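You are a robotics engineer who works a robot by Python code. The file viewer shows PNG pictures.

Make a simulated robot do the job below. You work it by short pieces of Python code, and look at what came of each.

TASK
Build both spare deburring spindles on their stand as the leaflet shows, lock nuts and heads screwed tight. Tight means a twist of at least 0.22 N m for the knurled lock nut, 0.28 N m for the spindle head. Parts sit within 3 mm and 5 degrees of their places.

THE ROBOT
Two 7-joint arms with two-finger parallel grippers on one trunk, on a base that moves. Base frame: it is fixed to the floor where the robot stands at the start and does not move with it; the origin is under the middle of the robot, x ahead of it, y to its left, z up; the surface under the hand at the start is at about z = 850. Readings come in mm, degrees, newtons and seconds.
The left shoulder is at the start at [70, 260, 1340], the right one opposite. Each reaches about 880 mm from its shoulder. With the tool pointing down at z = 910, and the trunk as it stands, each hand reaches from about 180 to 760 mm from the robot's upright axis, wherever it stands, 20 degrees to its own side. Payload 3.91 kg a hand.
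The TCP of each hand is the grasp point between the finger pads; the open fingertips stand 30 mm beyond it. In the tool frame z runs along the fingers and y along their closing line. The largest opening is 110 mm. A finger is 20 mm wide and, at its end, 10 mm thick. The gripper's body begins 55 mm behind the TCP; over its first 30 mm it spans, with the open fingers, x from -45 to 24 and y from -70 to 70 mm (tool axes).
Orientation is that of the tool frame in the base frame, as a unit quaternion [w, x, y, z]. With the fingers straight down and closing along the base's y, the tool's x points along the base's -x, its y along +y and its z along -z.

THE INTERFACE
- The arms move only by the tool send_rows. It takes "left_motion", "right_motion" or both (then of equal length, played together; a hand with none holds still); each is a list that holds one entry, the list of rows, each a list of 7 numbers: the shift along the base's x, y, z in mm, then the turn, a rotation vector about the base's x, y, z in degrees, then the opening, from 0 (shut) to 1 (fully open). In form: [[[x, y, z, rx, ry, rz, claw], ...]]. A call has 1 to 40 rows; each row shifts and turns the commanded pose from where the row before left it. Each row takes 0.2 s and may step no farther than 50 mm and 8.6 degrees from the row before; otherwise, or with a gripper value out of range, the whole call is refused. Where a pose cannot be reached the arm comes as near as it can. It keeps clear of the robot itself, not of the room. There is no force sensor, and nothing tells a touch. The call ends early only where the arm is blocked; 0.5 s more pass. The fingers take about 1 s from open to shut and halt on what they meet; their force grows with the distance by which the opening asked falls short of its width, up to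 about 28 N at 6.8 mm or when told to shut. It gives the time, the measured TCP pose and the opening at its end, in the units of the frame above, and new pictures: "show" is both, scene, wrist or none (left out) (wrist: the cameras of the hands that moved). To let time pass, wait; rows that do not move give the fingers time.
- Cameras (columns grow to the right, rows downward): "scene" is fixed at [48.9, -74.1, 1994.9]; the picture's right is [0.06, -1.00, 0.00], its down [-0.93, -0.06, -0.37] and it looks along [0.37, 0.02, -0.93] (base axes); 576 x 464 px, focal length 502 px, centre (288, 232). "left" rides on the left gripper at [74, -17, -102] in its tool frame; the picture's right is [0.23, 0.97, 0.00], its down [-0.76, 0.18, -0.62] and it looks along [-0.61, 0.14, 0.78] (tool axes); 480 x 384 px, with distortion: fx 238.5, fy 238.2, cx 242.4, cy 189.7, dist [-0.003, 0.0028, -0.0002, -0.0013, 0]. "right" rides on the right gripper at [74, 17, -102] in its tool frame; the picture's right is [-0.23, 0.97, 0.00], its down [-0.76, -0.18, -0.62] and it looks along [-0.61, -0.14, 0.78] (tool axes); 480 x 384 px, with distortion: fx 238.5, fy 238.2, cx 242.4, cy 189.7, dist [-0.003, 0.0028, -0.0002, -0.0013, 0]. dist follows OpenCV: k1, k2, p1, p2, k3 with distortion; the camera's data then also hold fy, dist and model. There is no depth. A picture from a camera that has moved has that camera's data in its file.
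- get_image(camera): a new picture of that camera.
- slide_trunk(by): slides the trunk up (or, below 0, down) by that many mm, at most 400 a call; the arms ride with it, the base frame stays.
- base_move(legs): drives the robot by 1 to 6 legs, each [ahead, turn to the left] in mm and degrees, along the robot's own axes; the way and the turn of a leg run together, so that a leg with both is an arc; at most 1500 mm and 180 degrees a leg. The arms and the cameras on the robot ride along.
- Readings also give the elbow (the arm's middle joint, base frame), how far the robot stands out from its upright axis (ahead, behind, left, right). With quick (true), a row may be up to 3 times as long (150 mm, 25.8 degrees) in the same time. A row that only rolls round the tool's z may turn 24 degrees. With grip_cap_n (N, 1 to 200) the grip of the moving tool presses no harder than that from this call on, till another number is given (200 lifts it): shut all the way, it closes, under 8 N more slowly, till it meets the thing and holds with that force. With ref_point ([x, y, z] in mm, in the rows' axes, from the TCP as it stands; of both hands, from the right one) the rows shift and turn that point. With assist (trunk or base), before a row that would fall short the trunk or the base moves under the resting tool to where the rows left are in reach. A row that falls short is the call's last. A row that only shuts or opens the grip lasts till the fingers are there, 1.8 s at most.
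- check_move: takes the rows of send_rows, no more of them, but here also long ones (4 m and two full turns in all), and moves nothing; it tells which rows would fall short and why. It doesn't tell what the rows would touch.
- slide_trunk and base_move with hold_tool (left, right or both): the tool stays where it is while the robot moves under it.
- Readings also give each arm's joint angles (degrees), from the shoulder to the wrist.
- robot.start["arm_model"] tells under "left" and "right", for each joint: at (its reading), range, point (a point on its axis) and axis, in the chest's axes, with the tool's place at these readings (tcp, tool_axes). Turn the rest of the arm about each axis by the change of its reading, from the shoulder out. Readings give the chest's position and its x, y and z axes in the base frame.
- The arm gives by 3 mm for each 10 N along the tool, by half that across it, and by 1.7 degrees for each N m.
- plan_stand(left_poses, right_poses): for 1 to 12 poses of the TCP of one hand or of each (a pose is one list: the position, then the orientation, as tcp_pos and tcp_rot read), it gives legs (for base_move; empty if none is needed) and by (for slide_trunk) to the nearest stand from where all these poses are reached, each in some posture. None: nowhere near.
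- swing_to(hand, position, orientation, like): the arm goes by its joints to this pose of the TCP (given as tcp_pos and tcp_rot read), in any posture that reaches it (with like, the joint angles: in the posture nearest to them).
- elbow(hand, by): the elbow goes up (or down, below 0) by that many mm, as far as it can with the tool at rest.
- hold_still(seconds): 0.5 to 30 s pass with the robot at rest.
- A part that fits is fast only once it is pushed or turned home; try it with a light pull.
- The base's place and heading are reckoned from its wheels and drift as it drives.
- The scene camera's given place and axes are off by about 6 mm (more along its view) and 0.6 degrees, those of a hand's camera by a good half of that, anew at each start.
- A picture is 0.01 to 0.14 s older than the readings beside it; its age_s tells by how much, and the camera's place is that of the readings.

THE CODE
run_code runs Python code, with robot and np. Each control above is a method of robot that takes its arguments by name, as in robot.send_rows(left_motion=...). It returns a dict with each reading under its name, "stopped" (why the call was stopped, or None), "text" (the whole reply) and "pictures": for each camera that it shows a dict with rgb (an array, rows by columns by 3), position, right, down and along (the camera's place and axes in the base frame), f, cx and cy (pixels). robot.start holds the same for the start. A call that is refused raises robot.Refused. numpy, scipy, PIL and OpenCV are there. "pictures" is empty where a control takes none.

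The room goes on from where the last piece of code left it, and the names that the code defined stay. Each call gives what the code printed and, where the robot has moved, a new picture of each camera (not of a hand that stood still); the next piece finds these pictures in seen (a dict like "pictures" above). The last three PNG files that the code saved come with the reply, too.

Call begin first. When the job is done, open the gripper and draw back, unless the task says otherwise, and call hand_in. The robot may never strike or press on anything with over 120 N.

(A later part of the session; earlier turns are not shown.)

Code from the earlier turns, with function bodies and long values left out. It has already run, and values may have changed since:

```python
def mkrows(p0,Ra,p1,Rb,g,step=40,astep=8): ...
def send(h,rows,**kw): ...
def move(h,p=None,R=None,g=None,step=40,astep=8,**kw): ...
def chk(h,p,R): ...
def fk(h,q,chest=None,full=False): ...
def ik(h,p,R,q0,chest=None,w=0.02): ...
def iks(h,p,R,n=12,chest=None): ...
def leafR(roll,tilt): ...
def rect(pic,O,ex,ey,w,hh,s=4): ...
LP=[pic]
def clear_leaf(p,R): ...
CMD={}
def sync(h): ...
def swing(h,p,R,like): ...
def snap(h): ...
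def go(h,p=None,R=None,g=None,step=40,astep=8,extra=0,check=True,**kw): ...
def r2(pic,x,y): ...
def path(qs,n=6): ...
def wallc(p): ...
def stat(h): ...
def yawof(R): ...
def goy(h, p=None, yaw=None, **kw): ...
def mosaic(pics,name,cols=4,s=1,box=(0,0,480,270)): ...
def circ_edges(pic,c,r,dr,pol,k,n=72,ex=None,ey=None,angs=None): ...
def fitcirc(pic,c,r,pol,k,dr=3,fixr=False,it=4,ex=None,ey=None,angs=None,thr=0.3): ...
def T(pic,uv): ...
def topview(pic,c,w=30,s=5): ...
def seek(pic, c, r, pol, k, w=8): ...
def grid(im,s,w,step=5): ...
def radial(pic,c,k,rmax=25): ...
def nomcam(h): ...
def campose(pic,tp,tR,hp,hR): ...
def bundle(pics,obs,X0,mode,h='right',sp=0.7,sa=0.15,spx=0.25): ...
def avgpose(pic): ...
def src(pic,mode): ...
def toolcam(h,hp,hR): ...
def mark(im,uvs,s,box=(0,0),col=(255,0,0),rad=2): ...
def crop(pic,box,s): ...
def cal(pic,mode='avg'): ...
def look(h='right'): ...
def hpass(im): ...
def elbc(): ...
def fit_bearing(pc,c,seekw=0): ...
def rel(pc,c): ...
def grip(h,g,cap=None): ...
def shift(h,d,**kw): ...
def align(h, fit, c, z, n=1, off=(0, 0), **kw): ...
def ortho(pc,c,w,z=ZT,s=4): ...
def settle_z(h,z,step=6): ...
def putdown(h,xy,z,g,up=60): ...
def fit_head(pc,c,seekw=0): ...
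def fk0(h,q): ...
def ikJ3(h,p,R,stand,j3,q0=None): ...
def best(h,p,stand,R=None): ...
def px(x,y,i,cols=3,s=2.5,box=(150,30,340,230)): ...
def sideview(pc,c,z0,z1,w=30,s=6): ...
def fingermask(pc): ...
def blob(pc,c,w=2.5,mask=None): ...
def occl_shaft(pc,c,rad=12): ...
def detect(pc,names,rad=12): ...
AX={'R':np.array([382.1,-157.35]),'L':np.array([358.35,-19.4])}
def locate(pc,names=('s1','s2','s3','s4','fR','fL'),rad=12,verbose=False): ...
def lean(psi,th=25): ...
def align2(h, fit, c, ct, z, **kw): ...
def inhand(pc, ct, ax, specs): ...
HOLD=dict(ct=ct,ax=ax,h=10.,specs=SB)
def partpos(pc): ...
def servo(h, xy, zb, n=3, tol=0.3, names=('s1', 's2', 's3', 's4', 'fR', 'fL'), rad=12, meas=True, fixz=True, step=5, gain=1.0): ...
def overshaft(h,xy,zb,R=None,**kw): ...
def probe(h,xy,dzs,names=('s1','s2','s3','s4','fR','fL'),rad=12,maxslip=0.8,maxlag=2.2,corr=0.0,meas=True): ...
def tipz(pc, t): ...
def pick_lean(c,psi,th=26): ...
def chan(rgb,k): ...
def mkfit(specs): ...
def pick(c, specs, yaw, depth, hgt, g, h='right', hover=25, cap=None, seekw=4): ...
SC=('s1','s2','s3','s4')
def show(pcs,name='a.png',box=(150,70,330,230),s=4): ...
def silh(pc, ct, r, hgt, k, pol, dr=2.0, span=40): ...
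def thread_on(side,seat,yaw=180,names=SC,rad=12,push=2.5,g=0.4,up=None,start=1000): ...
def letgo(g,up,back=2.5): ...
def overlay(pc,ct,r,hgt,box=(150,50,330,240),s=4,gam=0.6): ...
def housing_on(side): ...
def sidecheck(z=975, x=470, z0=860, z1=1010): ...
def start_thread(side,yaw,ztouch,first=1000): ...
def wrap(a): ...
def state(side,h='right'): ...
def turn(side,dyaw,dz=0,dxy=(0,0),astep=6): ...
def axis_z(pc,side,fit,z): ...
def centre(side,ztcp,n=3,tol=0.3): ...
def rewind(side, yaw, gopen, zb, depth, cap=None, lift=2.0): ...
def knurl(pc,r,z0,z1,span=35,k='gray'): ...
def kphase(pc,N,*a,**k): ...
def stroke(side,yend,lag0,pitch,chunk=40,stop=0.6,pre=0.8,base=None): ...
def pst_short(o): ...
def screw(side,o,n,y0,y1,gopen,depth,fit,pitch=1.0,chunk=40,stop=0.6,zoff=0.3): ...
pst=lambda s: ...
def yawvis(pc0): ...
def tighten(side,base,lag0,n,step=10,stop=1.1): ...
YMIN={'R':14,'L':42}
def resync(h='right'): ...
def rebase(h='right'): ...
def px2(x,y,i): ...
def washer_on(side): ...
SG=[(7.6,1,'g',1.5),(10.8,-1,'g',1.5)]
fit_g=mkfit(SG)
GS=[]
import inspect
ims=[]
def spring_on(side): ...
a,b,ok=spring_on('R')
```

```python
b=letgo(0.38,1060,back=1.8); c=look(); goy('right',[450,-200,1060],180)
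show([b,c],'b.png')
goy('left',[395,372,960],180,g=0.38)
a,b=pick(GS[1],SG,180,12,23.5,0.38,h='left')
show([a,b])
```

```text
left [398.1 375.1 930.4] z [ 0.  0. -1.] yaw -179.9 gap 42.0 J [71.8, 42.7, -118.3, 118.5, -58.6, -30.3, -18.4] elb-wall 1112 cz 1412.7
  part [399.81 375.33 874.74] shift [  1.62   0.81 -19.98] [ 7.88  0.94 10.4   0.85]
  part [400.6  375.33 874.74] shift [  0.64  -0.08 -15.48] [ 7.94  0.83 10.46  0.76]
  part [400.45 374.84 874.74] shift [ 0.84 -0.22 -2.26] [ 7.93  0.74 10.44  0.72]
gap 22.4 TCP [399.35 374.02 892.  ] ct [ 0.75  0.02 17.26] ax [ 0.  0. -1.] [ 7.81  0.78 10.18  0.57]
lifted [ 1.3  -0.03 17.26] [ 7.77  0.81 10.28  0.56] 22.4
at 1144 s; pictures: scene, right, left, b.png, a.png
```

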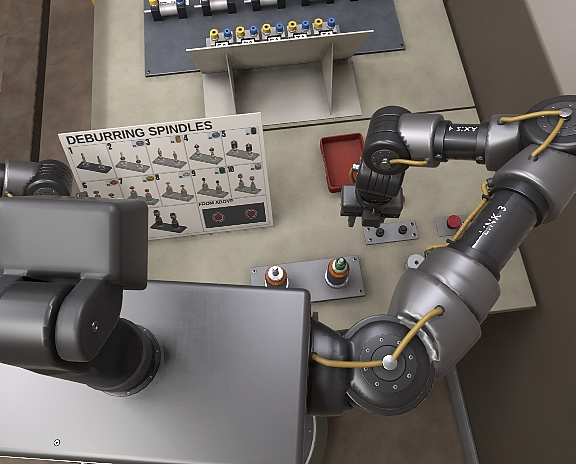

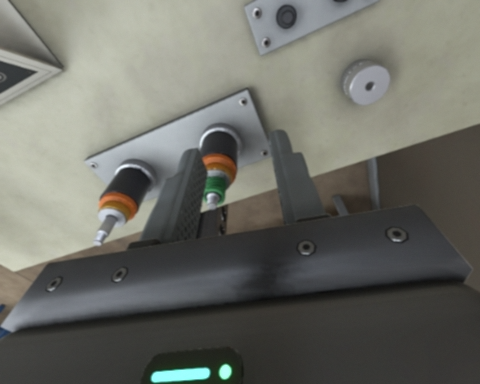

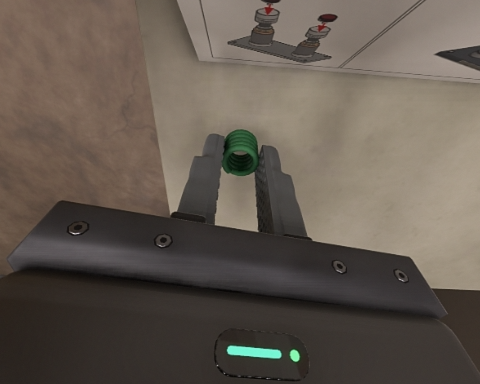

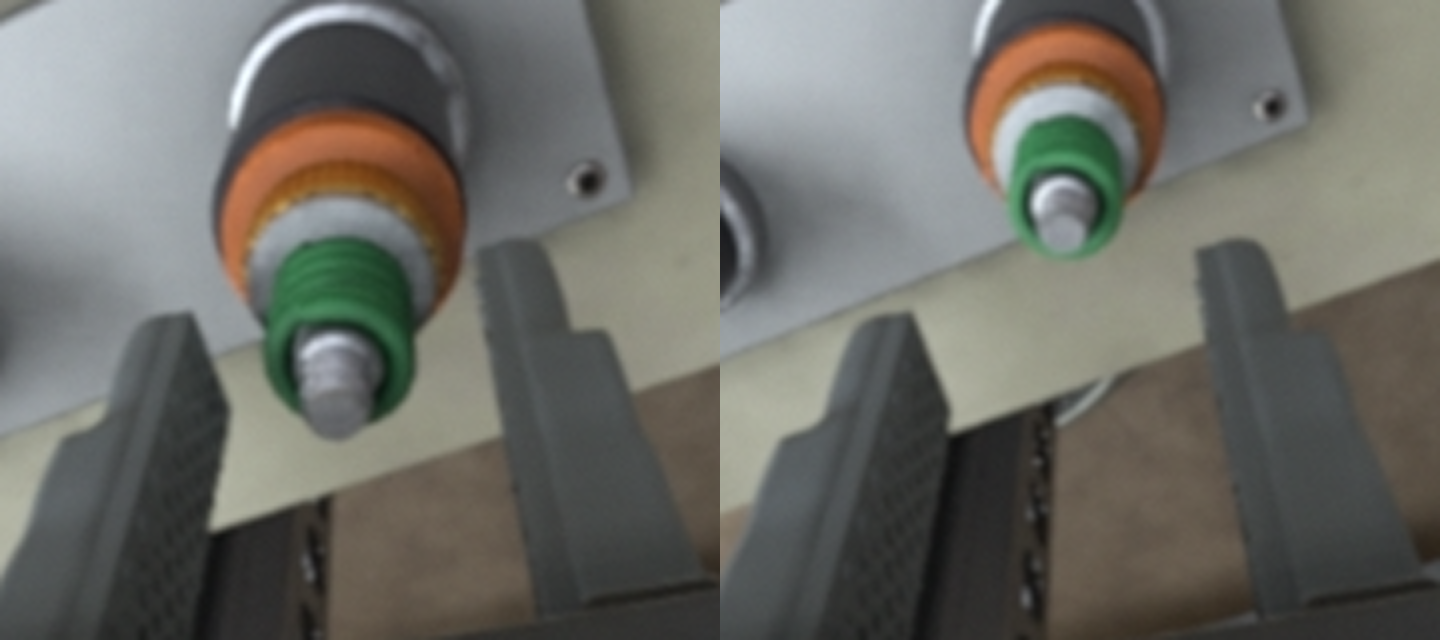

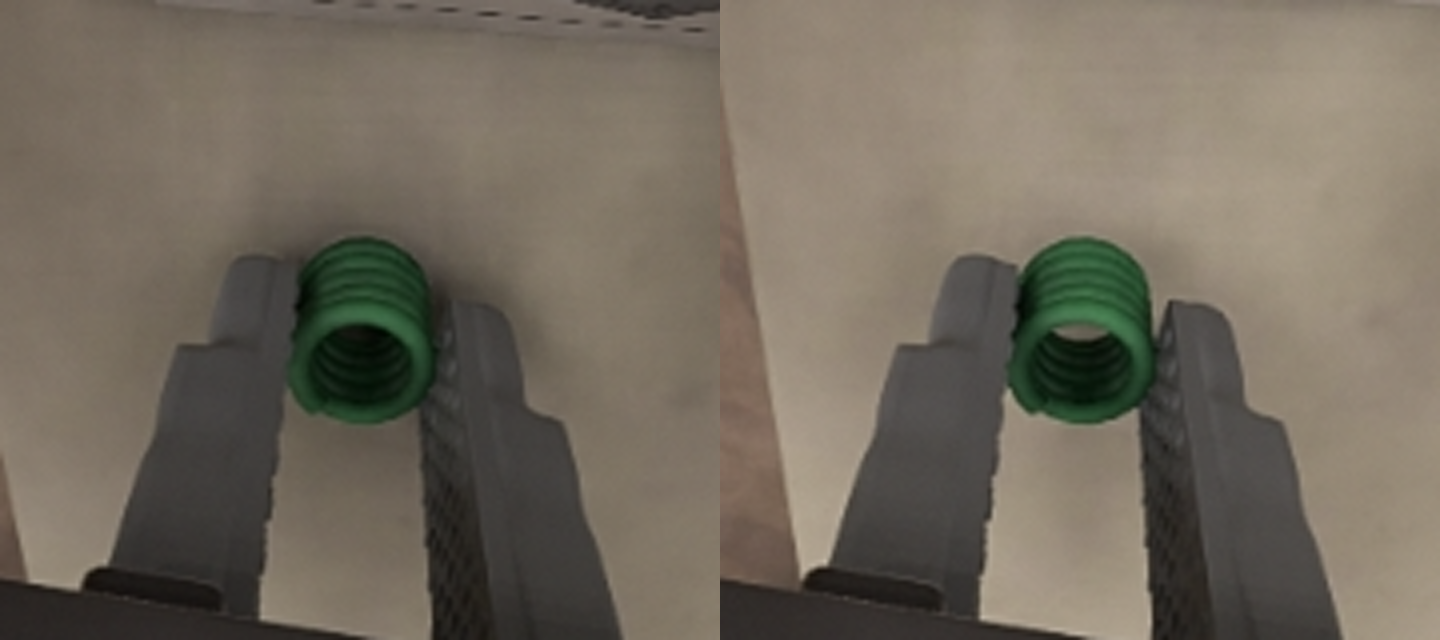

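```python
zp=a['P'][2]; goy('left',[395,360,950]); goy('left',[425,98,950]); pcd=putdown('left',[425,98],zp+0.2,0.38,up=80); pc=look('left'); goy('left',[390,340,1030])
c,info=fit_g(pcd,np.array([425,98,874.4]),4); print(c,info); c2,info=fit_g(pc,c,3); print(c2,info)
assert np.linalg.norm(c2-c)<3 and info[1]>0.6
goy('right',[424,97,1060],180,g=0.38)
a,b=pick(np.r_[(c[:2]+c2[:2])/2,874.4],SG,180,12,23.5,0.38)
ct=np.array([0,-0.2,HOLD['ct'][2]]); print(silh(b,ct,10.6,23.5,'g',-1,dr=2.5))
mosaic([overlay(x,ct,11.2,23.5,box=(190,110,290,200),s=7) for x in (a,b)],'a.png',2)
```

```text
down at [423.28  98.44 892.41]
[423.09  98.2  874.4 ] [ 7.99  0.81 10.34  0.82]
[422.34  98.73 874.4 ] [ 8.06  0.99 10.37  0.79]
right [426.5  97.9 929.8] z [ 0.  0. -1.] yaw -179.9 gap 42.0 J [75.8, -7.1, -121.4, 92.2, -60.9, -15.2, 8.3] elb-wall 427 cz 1419.8
  part [422.3   99.37 874.4 ] shift [ -3.79   1.23 -20.88] [ 7.96  0.79 10.31  0.49]
  part [422.52  99.15 874.4 ] shift [  1.39  -1.23 -14.89] [ 8.12  0.79 10.33  0.54]
  part [422.66  98.6  874.4 ] shift [-0.05  0.49 -1.33] [ 8.03  0.83 10.25  0.58]
gap 22.5 TCP [421.82  99.3  892.5 ] ct [ 0.29 -0.62 18.1 ] ax [ 0. -0. -1.] [8.06 0.61 9.73 0.53]
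lifted [ 0.15 -0.62 18.1 ] [ 8.07  0.56 10.31  0.5 ] 22.5
(np.float64(-1.5584201345145332), array([-1.51,  1.61]))
at 1161 s; pictures: scene, right, left, a.png
```

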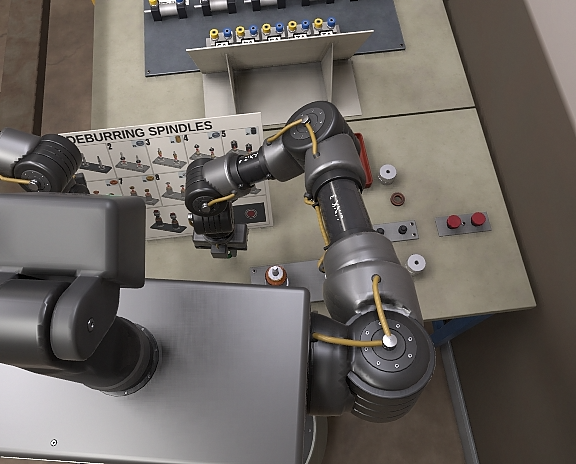

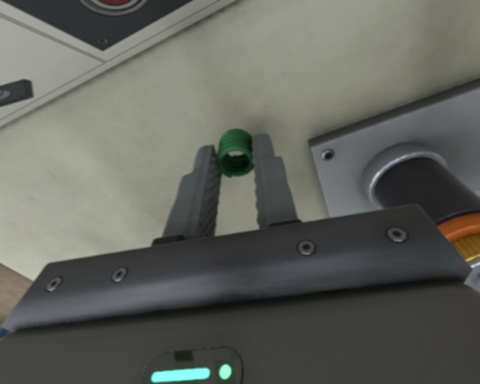

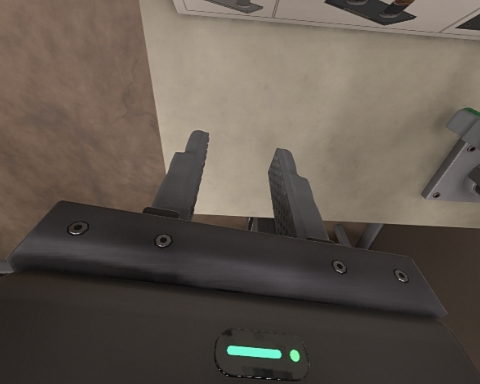

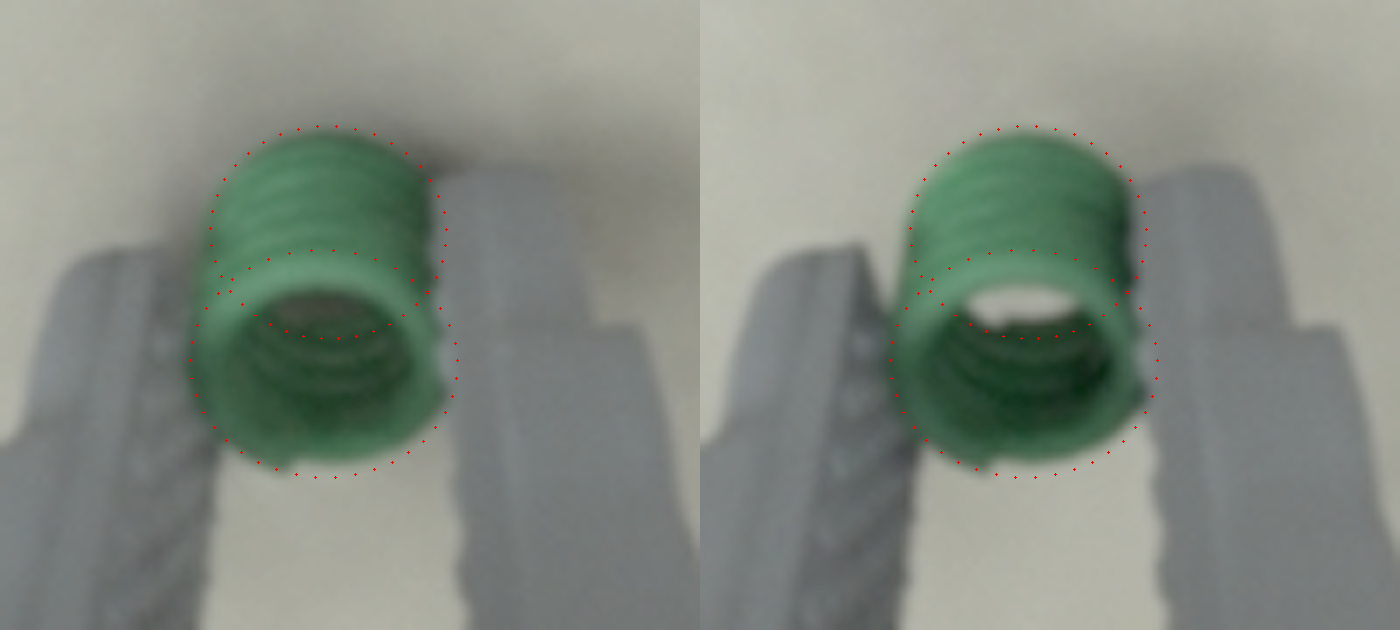

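```python
HOLD['ct']=np.array([0.1,-0.25,18.1])
a,b,ok=spring_on('L'); print(ok); show([a,b])
```

```text
right [ 361.2  -20.6 1054.2] z [ 0.  0. -1.] yaw -180.0 gap 22.5 J [91.0, 7.4, -115.8, 135.2, -70.6, -17.2, 33.7] elb-wall 329 cz 1407.9
  bottom z 1012.6 err [ 3.14 -0.76] lm 1  lag [ 3.04 -1.01 -1.85]
  bottom z 1001.4 err [ 0.3  -0.55] lm 1  lag [ 2.38 -1.33 -0.46]
  bottom z 999.6 err [-0.15  0.01] lm 1  lag [ 2.14 -1.16 -0.87]
  bottom z 988.2 err [-0.82  0.44] lm 1  lag [ 1.47 -0.72 -0.27]
  bottom z 987.6 err [0.53 0.88] lm 1  lag [ 2.26  0.04 -0.67]
  bottom z 987.6 err [0.56 0.92] lm 1  lag [ 2.67  0.68 -1.04]
  bottom z 988.8 err [-0.26 -0.28] lm 1  lag [ 2.23  0.12 -0.24]
  bottom z 986.1 err [-0.01 -1.33] lm 1 slip [0. 0. 0.] lag 0.3 gap 22.5 
  bottom z 982.5 err [ 0.36 -0.25] lm 1 slip [0. 0. 0.] lag -0.3 gap 22.5 
  bottom z 980.3 err [-0.49 -0.26] lm 1 slip [0. 0. 0.] lag 0.5 gap 22.5 
  bottom z 975.4 err [-0.01  0.07] lm 1 slip [0. 0. 0.] lag 0.6 gap 22.5 
  bottom z 969.8 err [-0.54  0.34] lm 1 slip [0. 0. 0.] lag 1.0 gap 22.5 
  bottom z 962.4 err [-0.16 -0.63] lm 1 slip [0. 0. 0.] lag -0.4 gap 22.5 
  bottom z 961.1 err [ 0.08 -0.35] lm 1 slip [0. 0. 0.] lag 0.2 gap 22.5 
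  bottom z 960.5 err [ 0.32 -0.48] lm 1 slip [0. 0. 0.] lag 1.1 gap 22.5 
  bottom z 959.0 err [-0.41 -0.44] lm 1 slip [0. 0. 0.] lag 1.1 gap 22.5 
  bottom z 956.9 err [-0.34  0.57] lm 1 slip [0. 0. 0.] lag 0.5 gap 22.5 
  bottom z 957.0 err [-0.41  0.59] lm 1 slip [0. 0. 0.] lag 2.0 gap 22.5 
  -> contact
True
at 1174 s; pictures: scene, right, a.png
```

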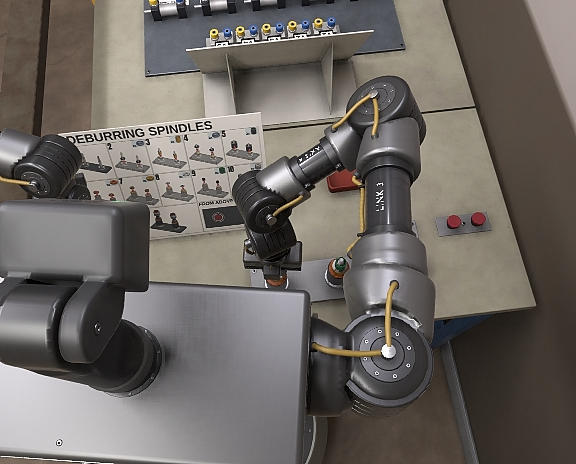

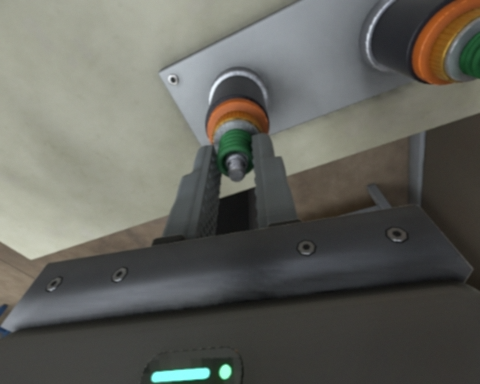

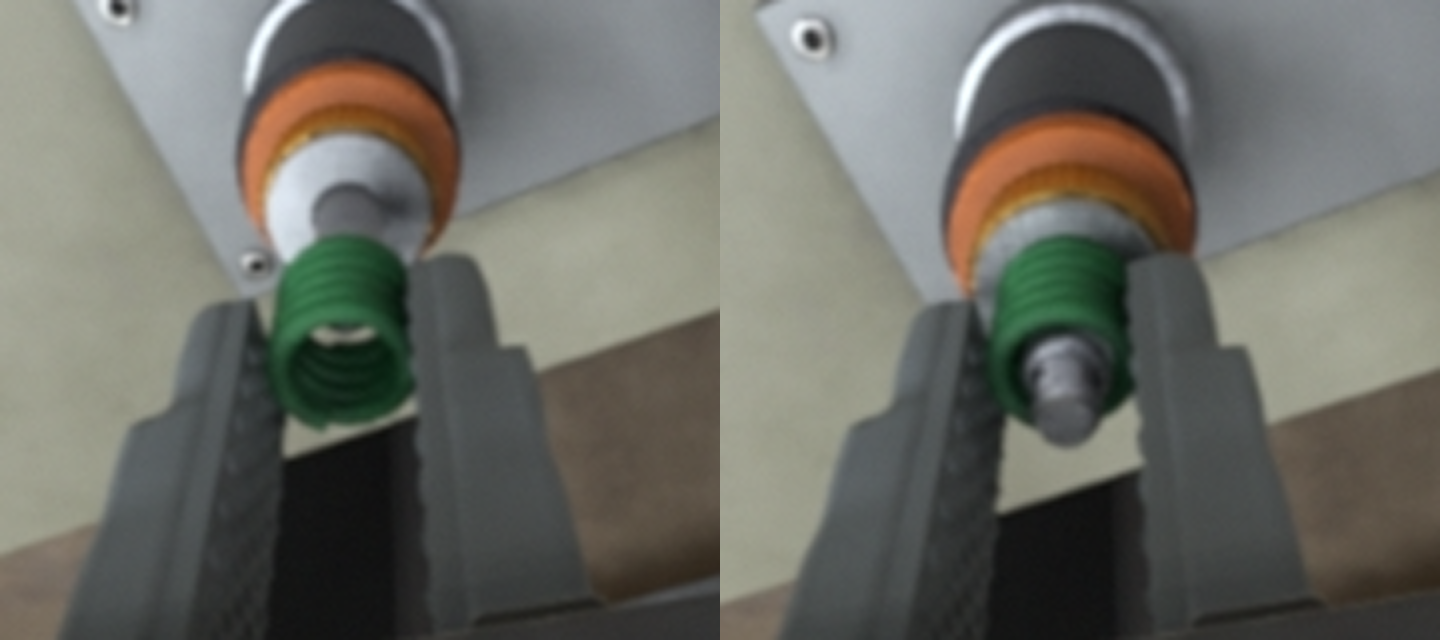

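```python
b=letgo(0.38,1060,back=1.8)
o=sidecheck(z=985,z0=900,z1=1010)
```

```text
[array([ 553.51, -173.88, 1027.91]), array([ 590.65, -138.35, 1026.82])]
at 1184 s; pictures: scene, right, a.png
```

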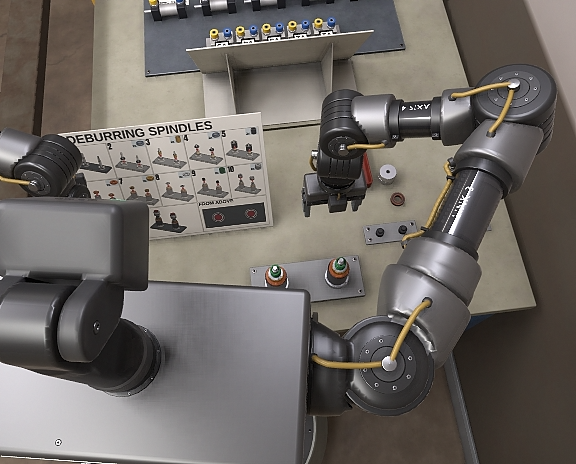

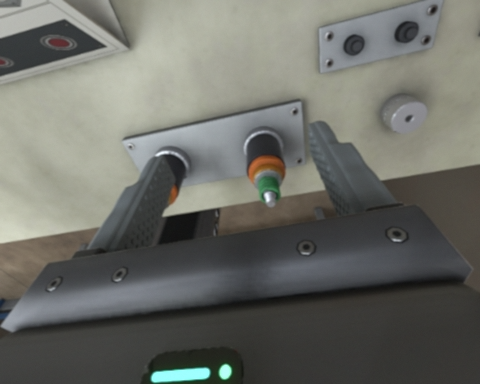

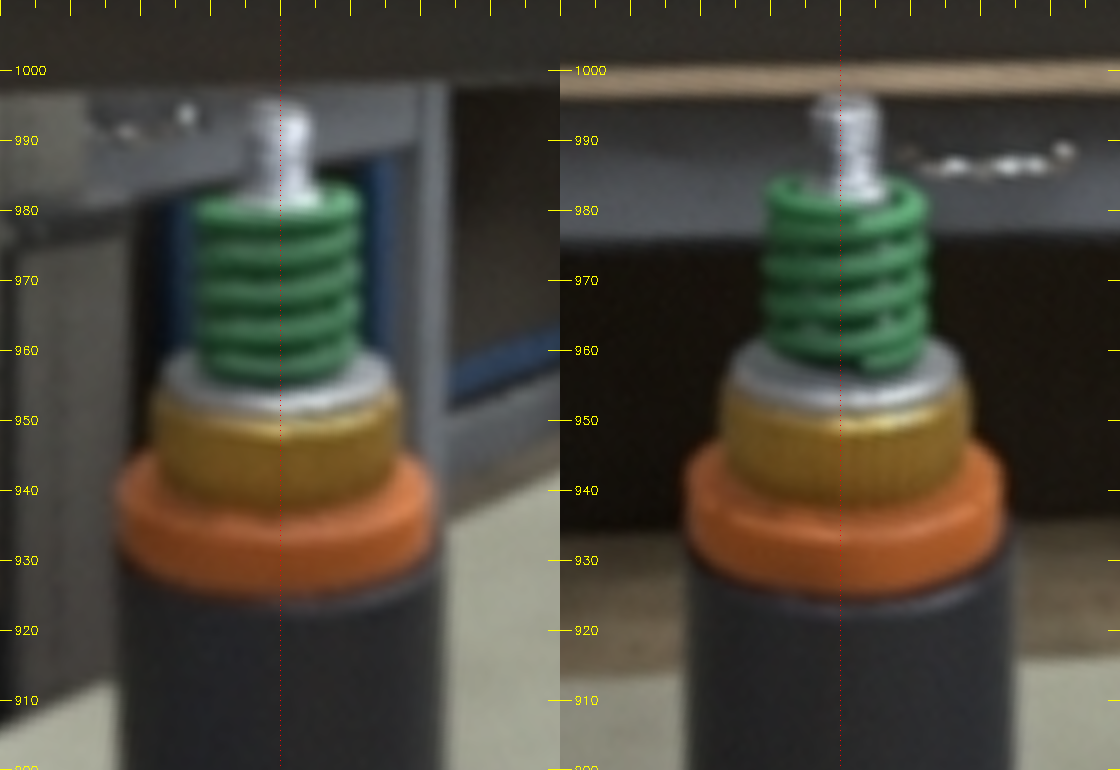

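```python
import os,glob
print(os.getcwd(),sorted(glob.glob('*.png')),glob.glob('/tmp/*.png'))
L=[]
for k,v in list(globals().items()):
    if isinstance(v,dict) and 'rgb' in v: L.append((k,v))
    elif isinstance(v,(list,tuple)) and len(v) and isinstance(v[0],dict) and 'rgb' in v[0]:
        for i,x in enumerate(v):
            if isinstance(x,dict) and 'rgb' in x: L.append((f'{k}[{i}]',x))
for k,v in L:
    if v['along'][0]>0.2: print(k,v.get('hand'),np.round(v['position']),np.round(v['along'],2))
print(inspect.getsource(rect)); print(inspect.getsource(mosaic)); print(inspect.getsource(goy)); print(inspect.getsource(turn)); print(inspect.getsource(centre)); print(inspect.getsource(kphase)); print(YMIN)
```

```text
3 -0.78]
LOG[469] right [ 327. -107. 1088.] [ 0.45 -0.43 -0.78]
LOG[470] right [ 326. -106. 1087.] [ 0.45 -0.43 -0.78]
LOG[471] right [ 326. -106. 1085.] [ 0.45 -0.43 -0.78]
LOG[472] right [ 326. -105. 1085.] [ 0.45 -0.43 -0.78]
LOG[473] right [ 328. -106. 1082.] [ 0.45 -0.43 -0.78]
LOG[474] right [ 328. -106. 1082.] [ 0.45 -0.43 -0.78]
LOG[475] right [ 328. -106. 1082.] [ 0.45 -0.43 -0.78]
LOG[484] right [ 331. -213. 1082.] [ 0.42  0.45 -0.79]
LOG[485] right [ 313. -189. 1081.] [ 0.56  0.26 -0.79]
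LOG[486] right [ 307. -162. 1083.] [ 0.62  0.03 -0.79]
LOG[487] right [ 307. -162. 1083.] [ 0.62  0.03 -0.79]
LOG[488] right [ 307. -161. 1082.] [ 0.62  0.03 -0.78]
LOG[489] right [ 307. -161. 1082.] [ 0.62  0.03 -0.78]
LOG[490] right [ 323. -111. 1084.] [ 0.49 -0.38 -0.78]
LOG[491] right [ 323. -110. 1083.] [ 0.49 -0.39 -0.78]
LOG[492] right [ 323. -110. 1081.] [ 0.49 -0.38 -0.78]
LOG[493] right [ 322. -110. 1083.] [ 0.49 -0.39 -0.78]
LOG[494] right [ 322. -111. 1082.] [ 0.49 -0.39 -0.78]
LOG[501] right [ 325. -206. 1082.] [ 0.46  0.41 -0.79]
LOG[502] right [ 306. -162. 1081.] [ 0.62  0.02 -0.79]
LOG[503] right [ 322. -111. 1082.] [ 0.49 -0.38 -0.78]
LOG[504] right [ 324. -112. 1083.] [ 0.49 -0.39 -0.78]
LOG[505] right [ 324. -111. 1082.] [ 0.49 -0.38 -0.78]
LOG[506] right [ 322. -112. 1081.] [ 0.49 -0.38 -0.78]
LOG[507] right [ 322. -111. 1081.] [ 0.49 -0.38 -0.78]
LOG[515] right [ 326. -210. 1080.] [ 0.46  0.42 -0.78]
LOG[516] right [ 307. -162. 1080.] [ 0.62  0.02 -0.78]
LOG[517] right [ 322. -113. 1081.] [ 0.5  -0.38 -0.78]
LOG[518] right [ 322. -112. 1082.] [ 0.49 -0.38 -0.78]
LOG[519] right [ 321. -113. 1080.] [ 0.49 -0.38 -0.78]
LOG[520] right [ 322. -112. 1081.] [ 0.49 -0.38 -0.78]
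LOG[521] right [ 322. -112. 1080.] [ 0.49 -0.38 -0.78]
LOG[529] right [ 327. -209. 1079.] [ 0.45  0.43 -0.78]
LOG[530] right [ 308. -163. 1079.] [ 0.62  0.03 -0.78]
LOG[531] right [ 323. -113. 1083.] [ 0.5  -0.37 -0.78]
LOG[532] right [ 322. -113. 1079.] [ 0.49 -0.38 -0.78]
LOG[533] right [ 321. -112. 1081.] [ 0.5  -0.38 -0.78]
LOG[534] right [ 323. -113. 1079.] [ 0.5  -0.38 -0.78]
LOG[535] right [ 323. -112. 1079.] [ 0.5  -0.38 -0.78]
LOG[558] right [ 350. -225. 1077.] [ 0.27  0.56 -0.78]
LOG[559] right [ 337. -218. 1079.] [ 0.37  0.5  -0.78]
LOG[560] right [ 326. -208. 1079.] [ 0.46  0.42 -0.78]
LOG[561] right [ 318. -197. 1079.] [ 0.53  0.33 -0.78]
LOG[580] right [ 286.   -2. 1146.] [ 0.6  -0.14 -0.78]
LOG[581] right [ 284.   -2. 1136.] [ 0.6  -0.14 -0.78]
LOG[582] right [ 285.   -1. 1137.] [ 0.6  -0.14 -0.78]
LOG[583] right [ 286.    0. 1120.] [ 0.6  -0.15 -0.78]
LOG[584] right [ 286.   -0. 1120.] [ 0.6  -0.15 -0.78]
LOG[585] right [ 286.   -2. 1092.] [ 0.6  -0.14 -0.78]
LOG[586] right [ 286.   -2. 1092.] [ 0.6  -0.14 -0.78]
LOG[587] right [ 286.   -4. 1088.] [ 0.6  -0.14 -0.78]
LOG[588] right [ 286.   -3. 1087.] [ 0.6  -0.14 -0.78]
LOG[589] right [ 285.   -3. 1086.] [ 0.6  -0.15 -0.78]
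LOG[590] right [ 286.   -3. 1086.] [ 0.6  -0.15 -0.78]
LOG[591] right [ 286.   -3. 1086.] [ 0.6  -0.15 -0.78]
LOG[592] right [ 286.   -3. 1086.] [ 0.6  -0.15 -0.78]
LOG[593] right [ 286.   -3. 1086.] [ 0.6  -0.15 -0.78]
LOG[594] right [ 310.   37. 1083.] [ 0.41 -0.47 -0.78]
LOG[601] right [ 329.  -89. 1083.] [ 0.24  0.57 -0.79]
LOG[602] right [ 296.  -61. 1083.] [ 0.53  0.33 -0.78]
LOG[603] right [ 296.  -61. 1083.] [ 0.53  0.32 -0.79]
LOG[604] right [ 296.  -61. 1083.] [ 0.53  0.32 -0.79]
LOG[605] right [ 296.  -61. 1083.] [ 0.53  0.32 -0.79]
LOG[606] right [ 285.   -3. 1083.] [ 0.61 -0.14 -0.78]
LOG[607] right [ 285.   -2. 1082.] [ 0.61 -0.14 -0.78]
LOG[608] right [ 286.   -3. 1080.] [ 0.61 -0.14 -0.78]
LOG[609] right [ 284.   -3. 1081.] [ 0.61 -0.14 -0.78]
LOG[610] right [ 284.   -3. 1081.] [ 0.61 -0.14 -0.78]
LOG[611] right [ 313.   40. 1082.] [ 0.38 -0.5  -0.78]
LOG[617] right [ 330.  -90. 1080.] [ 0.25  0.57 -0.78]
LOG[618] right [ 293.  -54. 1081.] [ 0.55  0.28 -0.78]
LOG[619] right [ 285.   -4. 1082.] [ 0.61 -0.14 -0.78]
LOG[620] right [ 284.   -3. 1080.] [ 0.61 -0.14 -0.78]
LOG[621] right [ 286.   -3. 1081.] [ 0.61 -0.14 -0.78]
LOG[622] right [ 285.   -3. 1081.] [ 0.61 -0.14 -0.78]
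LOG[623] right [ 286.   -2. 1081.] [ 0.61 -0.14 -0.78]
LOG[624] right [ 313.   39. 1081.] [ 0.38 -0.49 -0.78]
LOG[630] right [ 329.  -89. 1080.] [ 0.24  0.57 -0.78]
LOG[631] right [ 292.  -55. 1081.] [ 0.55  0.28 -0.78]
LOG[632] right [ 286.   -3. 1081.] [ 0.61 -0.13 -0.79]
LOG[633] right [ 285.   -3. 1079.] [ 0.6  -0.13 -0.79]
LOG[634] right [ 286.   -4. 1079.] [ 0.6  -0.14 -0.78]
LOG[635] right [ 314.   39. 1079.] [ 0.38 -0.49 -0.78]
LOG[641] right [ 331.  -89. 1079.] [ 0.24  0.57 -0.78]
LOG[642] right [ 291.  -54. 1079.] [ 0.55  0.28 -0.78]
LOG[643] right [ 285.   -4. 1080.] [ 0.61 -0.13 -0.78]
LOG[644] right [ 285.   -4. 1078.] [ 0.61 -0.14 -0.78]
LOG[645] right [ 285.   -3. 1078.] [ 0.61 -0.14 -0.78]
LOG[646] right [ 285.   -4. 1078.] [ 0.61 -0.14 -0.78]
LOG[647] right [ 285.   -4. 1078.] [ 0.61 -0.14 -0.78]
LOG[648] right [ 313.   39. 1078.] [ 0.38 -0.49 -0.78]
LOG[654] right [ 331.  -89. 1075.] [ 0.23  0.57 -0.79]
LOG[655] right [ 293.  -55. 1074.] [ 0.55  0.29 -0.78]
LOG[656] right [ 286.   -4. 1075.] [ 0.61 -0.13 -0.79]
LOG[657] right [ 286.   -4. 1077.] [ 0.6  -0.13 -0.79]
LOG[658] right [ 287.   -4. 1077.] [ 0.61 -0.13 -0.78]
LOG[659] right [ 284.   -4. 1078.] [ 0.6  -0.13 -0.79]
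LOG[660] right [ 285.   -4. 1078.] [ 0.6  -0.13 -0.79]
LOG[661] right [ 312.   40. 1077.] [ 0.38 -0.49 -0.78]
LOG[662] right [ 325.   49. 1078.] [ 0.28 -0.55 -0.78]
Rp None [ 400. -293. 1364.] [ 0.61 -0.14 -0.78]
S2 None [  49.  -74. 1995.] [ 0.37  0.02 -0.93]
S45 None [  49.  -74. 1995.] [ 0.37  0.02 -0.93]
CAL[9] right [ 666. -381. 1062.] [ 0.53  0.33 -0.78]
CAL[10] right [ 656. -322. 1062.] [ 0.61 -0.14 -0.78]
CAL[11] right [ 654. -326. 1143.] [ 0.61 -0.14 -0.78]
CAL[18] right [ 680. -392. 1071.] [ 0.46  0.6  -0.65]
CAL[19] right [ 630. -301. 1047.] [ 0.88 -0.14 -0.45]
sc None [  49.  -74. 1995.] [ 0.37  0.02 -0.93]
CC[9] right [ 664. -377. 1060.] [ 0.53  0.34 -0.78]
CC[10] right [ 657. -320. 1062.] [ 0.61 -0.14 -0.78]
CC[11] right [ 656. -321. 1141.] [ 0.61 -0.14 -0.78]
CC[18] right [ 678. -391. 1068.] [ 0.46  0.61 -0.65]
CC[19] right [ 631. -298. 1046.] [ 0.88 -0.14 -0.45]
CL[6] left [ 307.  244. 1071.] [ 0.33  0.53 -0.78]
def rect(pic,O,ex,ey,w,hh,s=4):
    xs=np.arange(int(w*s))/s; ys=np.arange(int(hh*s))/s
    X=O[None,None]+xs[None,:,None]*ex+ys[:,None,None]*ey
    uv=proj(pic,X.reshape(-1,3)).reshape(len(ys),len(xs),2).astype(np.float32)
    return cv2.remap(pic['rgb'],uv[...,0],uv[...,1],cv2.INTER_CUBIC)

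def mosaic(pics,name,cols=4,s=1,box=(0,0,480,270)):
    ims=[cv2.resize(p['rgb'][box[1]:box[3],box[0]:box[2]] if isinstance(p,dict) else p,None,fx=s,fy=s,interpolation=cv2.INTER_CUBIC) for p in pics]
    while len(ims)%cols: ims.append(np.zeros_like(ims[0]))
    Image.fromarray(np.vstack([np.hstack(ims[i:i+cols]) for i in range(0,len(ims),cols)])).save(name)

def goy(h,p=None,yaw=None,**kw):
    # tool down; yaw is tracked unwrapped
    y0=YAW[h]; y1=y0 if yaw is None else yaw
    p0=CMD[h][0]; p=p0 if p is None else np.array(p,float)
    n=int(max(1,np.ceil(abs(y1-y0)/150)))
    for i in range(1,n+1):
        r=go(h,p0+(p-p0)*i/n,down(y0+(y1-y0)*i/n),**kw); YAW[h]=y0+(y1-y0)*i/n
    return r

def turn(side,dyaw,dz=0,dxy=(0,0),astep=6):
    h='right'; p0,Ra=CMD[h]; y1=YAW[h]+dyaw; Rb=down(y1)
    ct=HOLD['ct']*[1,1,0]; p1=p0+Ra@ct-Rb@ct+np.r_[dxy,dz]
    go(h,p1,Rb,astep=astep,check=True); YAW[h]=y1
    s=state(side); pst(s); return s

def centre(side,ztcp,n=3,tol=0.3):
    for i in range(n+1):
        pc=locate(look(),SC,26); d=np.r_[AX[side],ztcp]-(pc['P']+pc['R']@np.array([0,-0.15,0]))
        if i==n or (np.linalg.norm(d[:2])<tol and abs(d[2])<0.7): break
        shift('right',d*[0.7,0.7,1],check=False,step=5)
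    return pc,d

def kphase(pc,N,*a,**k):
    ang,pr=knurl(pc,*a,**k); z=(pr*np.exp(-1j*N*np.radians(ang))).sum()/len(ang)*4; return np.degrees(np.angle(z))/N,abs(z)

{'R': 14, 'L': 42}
at 1184 s; pictures: none, as the robot has not moved
```

```python
print(sorted(glob.glob('*.png')))
for k,v in L:
    if (v.get('hand')!='right' and v['position'][2]<1900 and v['along'][0]>-0.3) or v['along'][0]>0.65: print(k,v.get('hand'),np.round(v['position']),np.round(v['along'],2))
```

```text
['a.png', 'b.png', 'c.png']
pic right [ 630. -301. 1047.] [ 0.88 -0.14 -0.45]
LP[0] left [ 378.  246. 1126.] [ 0.77 -0.42 -0.47]
LP[1] left [ 387.  341. 1141.] [ 0.78 -0.42 -0.47]
LP[2] left [ 346.  330. 1078.] [ 0.77 -0.43 -0.47]
LP[3] left [ 426.  133. 1142.] [ 0.77 -0.42 -0.47]
LOG[25] right [ 630. -301. 1047.] [ 0.88 -0.14 -0.45]
LOG[275] left [ 332.  383. 1068.] [ 0.15 -0.61 -0.78]
LOG[277] left [ 368.  235. 1068.] [-0.14  0.61 -0.78]
LOG[278] left [ 309.  244. 1068.] [ 0.33  0.53 -0.78]
LOG[279] left [ 387.  223. 1124.] [-0.14  0.61 -0.78]
LOG[280] left [ 352.  373. 1122.] [ 0.14 -0.61 -0.78]
LOG[721] left [ 402.  230. 1047.] [-0.25  0.57 -0.78]
LOG[722] left [ 380.  374. 1047.] [-0.07 -0.62 -0.78]
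Rp None [ 400. -293. 1364.] [ 0.61 -0.14 -0.78]
CAL[19] right [ 630. -301. 1047.] [ 0.88 -0.14 -0.45]
CC[19] right [ 631. -298. 1046.] [ 0.88 -0.14 -0.45]
CL[3] left [ 333.  385. 1071.] [ 0.15 -0.61 -0.78]
CL[5] left [ 365.  232. 1071.] [-0.14  0.61 -0.78]
CL[6] left [ 307.  244. 1071.] [ 0.33  0.53 -0.78]
CL[7] left [ 386.  222. 1127.] [-0.14  0.61 -0.78]
CL[8] left [ 354.  375. 1126.] [ 0.14 -0.61 -0.78]
qs[2] left [ 333.  385. 1071.] [ 0.15 -0.61 -0.78]
qs[3] left [ 365.  232. 1071.] [-0.14  0.61 -0.78]
at 1184 s; pictures: none, as the robot has not moved
```

```python
mosaic([LP[0],LP[2]],'a.png',1,3,(0,0,480,260)); mosaic([LP[3]],'b.png',1,3,(0,0,480,280))
```

```text
at 1184 s; pictures: a.png, b.png
```

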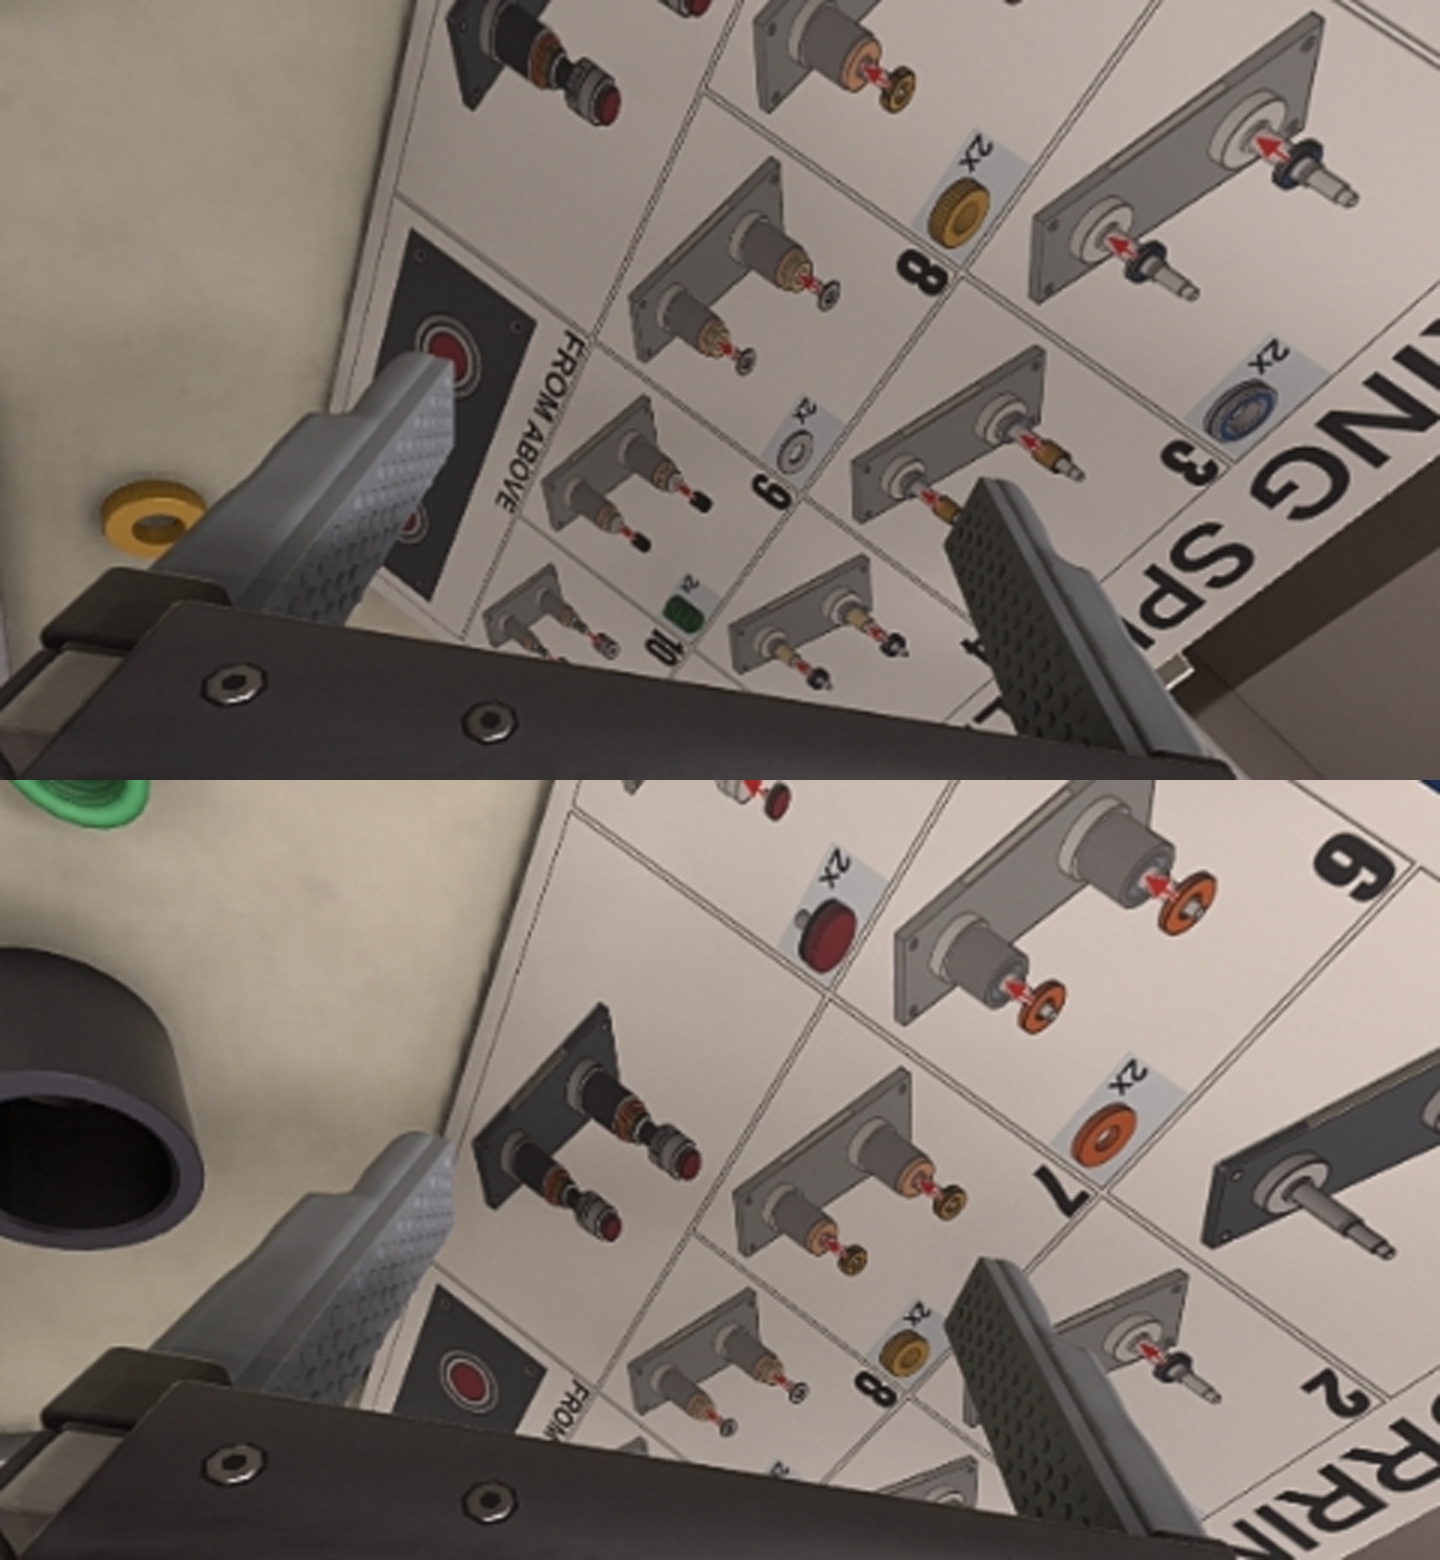

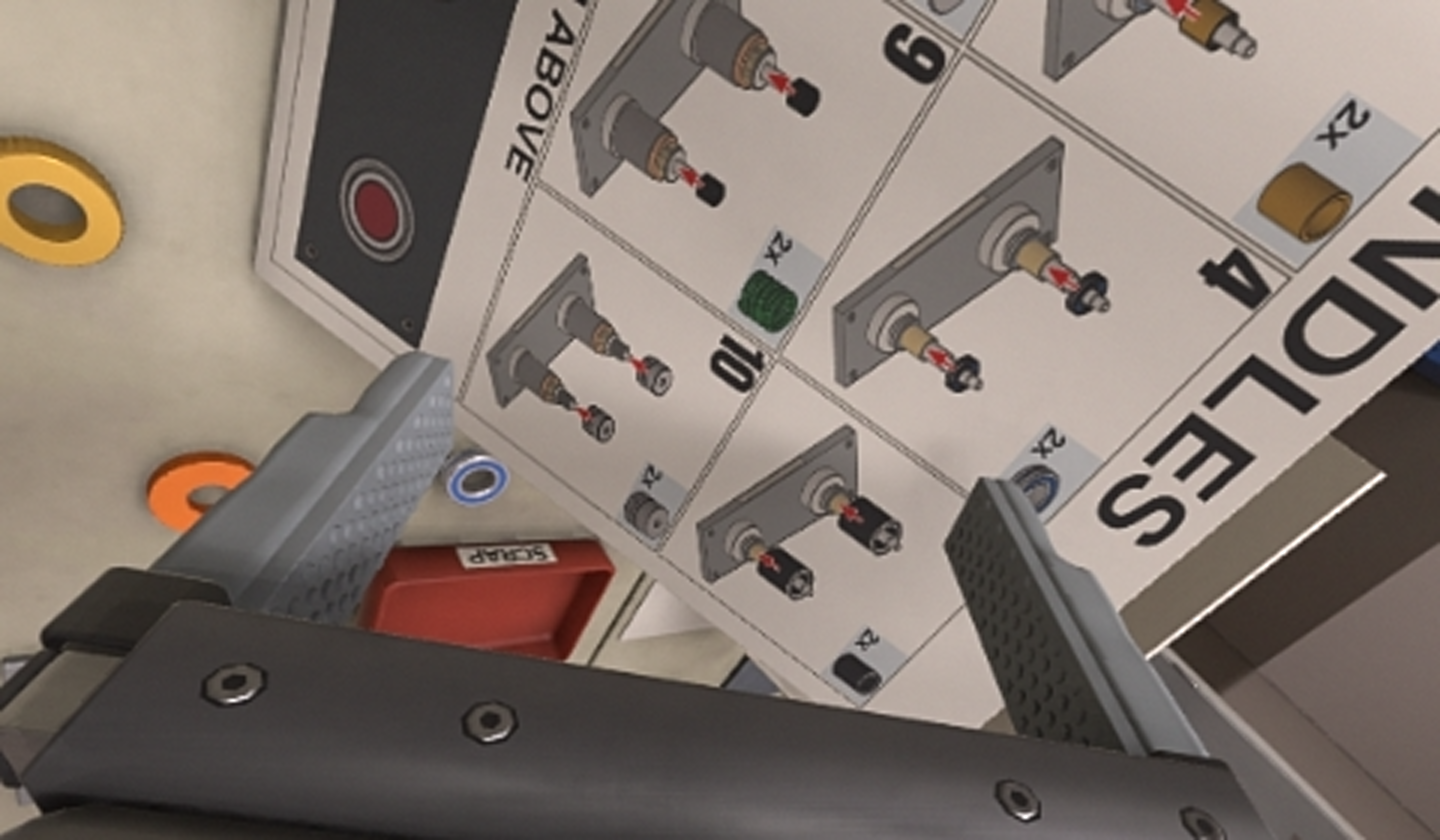

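```python
goy('right',[450,-220,1040],180,g=0.6); stat('right')
goy('right',[435,-280,990],180); stat('right')
goy('right',[425,-320,960],180); stat('right')
pc=look(); c,info=fit_head(pc,np.array([420.5,-341,887.3]),4); print(c,info); show([pc],box=(130,0,400,250),s=4)
```

```text
right [ 451.6 -220.4 1040.4] z [ 0.    0.01 -1.  ] yaw -179.9 gap 65.9 J [92.3, 46.4, -118.5, 122.8, -65.8, -12.9, -17.4] elb-wall 115 cz 1407.8
right [ 437.4 -282.9  988.6] z [ 0.    0.01 -1.  ] yaw -179.9 gap 65.9 J [85.6, 55.2, -120.5, 116.5, -59.5, -16.8, -33.5] elb-wall 83 cz 1407.8
right [ 427.8 -321.2  962.9] z [ 0.  0. -1.] yaw 180.0 gap 65.9 J [84.0, 59.6, -123.8, 112.7, -53.9, -16.9, -42.3] elb-wall 67 cz 1404.5
[ 420.4  -340.39  887.3 ] [20.68, 0.89, 4.6, 0.99, 20.25, 0.93]
at 1187 s; pictures: scene, right, a.png
```

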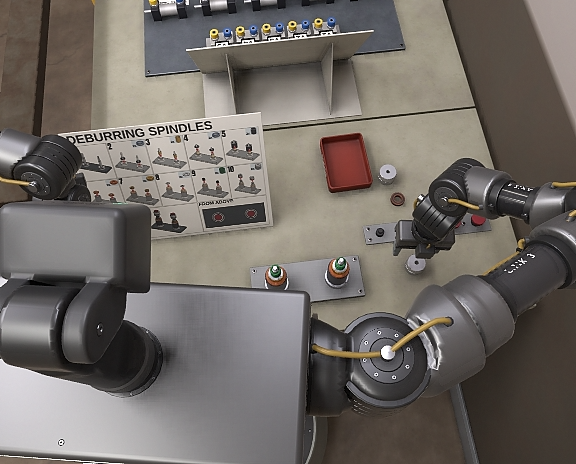

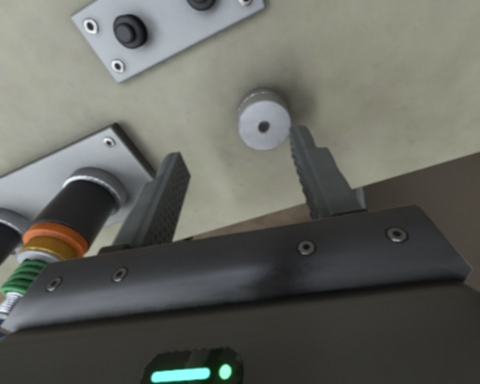

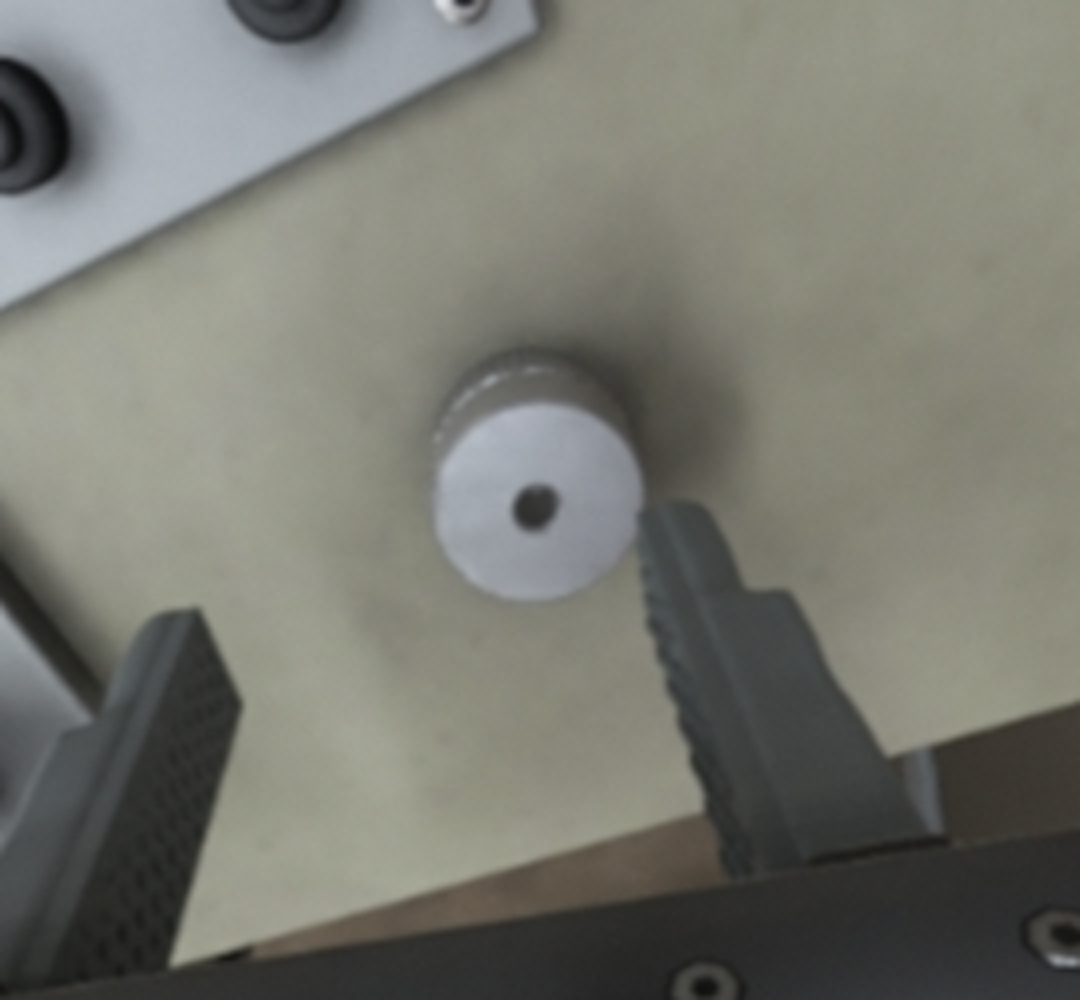

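```python
def pick_head(c,yaw,depth=28,g=0.58,hover=25,lift=30):
    h='right'; c=np.array(c,float); zt=c[2]+30
    goy(h,[c[0],c[1],zt+hover],yaw,g=g); stat(h)
    c=align(h,lambda pc,c:fit_head(pc,c,4),c,zt+5,step=12)
    c=align(h,fit_head,c,zt-depth+4,step=6)
    c=align(h,fit_head,c,zt-depth,step=3); stat(h)
    gp=grip(h,0,200); pc=look(h); c,info=fit_head(pc,c); ct=rel(pc,c)
    print('gap',gp,'TCP',pc['P'],'ct',ct,info)
    shift(h,[0,0,lift],step=10); pc2=look(h); c2,info=fit_head(pc2,pc2['P']+pc2['R']@ct); print('lifted',rel(pc2,c2),info,pc2['gap'])
    HOLD.update(ct=rel(pc2,c2),ax=np.array([0,0,-1.]),h=c[2]-851.0,specs=[(4.7,1,'gray',1.2),(20.4,0,'gray',1.2)]); return pc,pc2
a,b=pick_head(c,180)
mosaic([overlay(x,HOLD['ct'],20.5,HOLD['h'],box=(160,90,320,240),s=4.5) if False else overlay(x,HOLD['ct'],20.5,HOLD['h'],box=(160,90,320,240),s=4) for x in (a,b)],'a.png',2)
```

```text
right [ 423.5 -341.7  943.9] z [ 0.01 -0.   -1.  ] yaw -179.9 gap 64.3 J [81.5, 61.2, -124.3, 109.6, -50.9, -17.1, -47.2] elb-wall 65 cz 1404.5
  part [ 420.56 -340.22  887.3 ] shift [ -2.35   1.21 -21.61] [20.69  0.88  4.81  1.   20.28  1.  ]
  part [ 419.99 -339.9   887.3 ] shift [ -0.75  -1.1  -29.99] [20.67  0.97  4.85  1.   20.28  1.  ]
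  part [ 420.74 -340.99  887.3 ] shift [ 1.29 -0.29 -1.78] [20.53  0.9   4.95  1.   20.05  0.86]
right [ 421.2 -339.9  890.7] z [ 0.01 -0.   -1.  ] yaw -179.9 gap 64.3 J [72.5, 58.1, -122.2, 102.3, -44.6, -18.3, -51.4] elb-wall 78 cz 1402.4
gap 41.6 TCP [ 421.4  -340.79  889.99] ct [-0.73 -0.26  2.68] [20.62, 0.78, 4.98, 1.0, 20.17, 0.71]
lifted [-0.81 -0.27  2.68] [20.63, 0.68, 4.94, 1.0, 20.13, 0.67] 41.6
at 1193 s; pictures: scene, right, a.png
```

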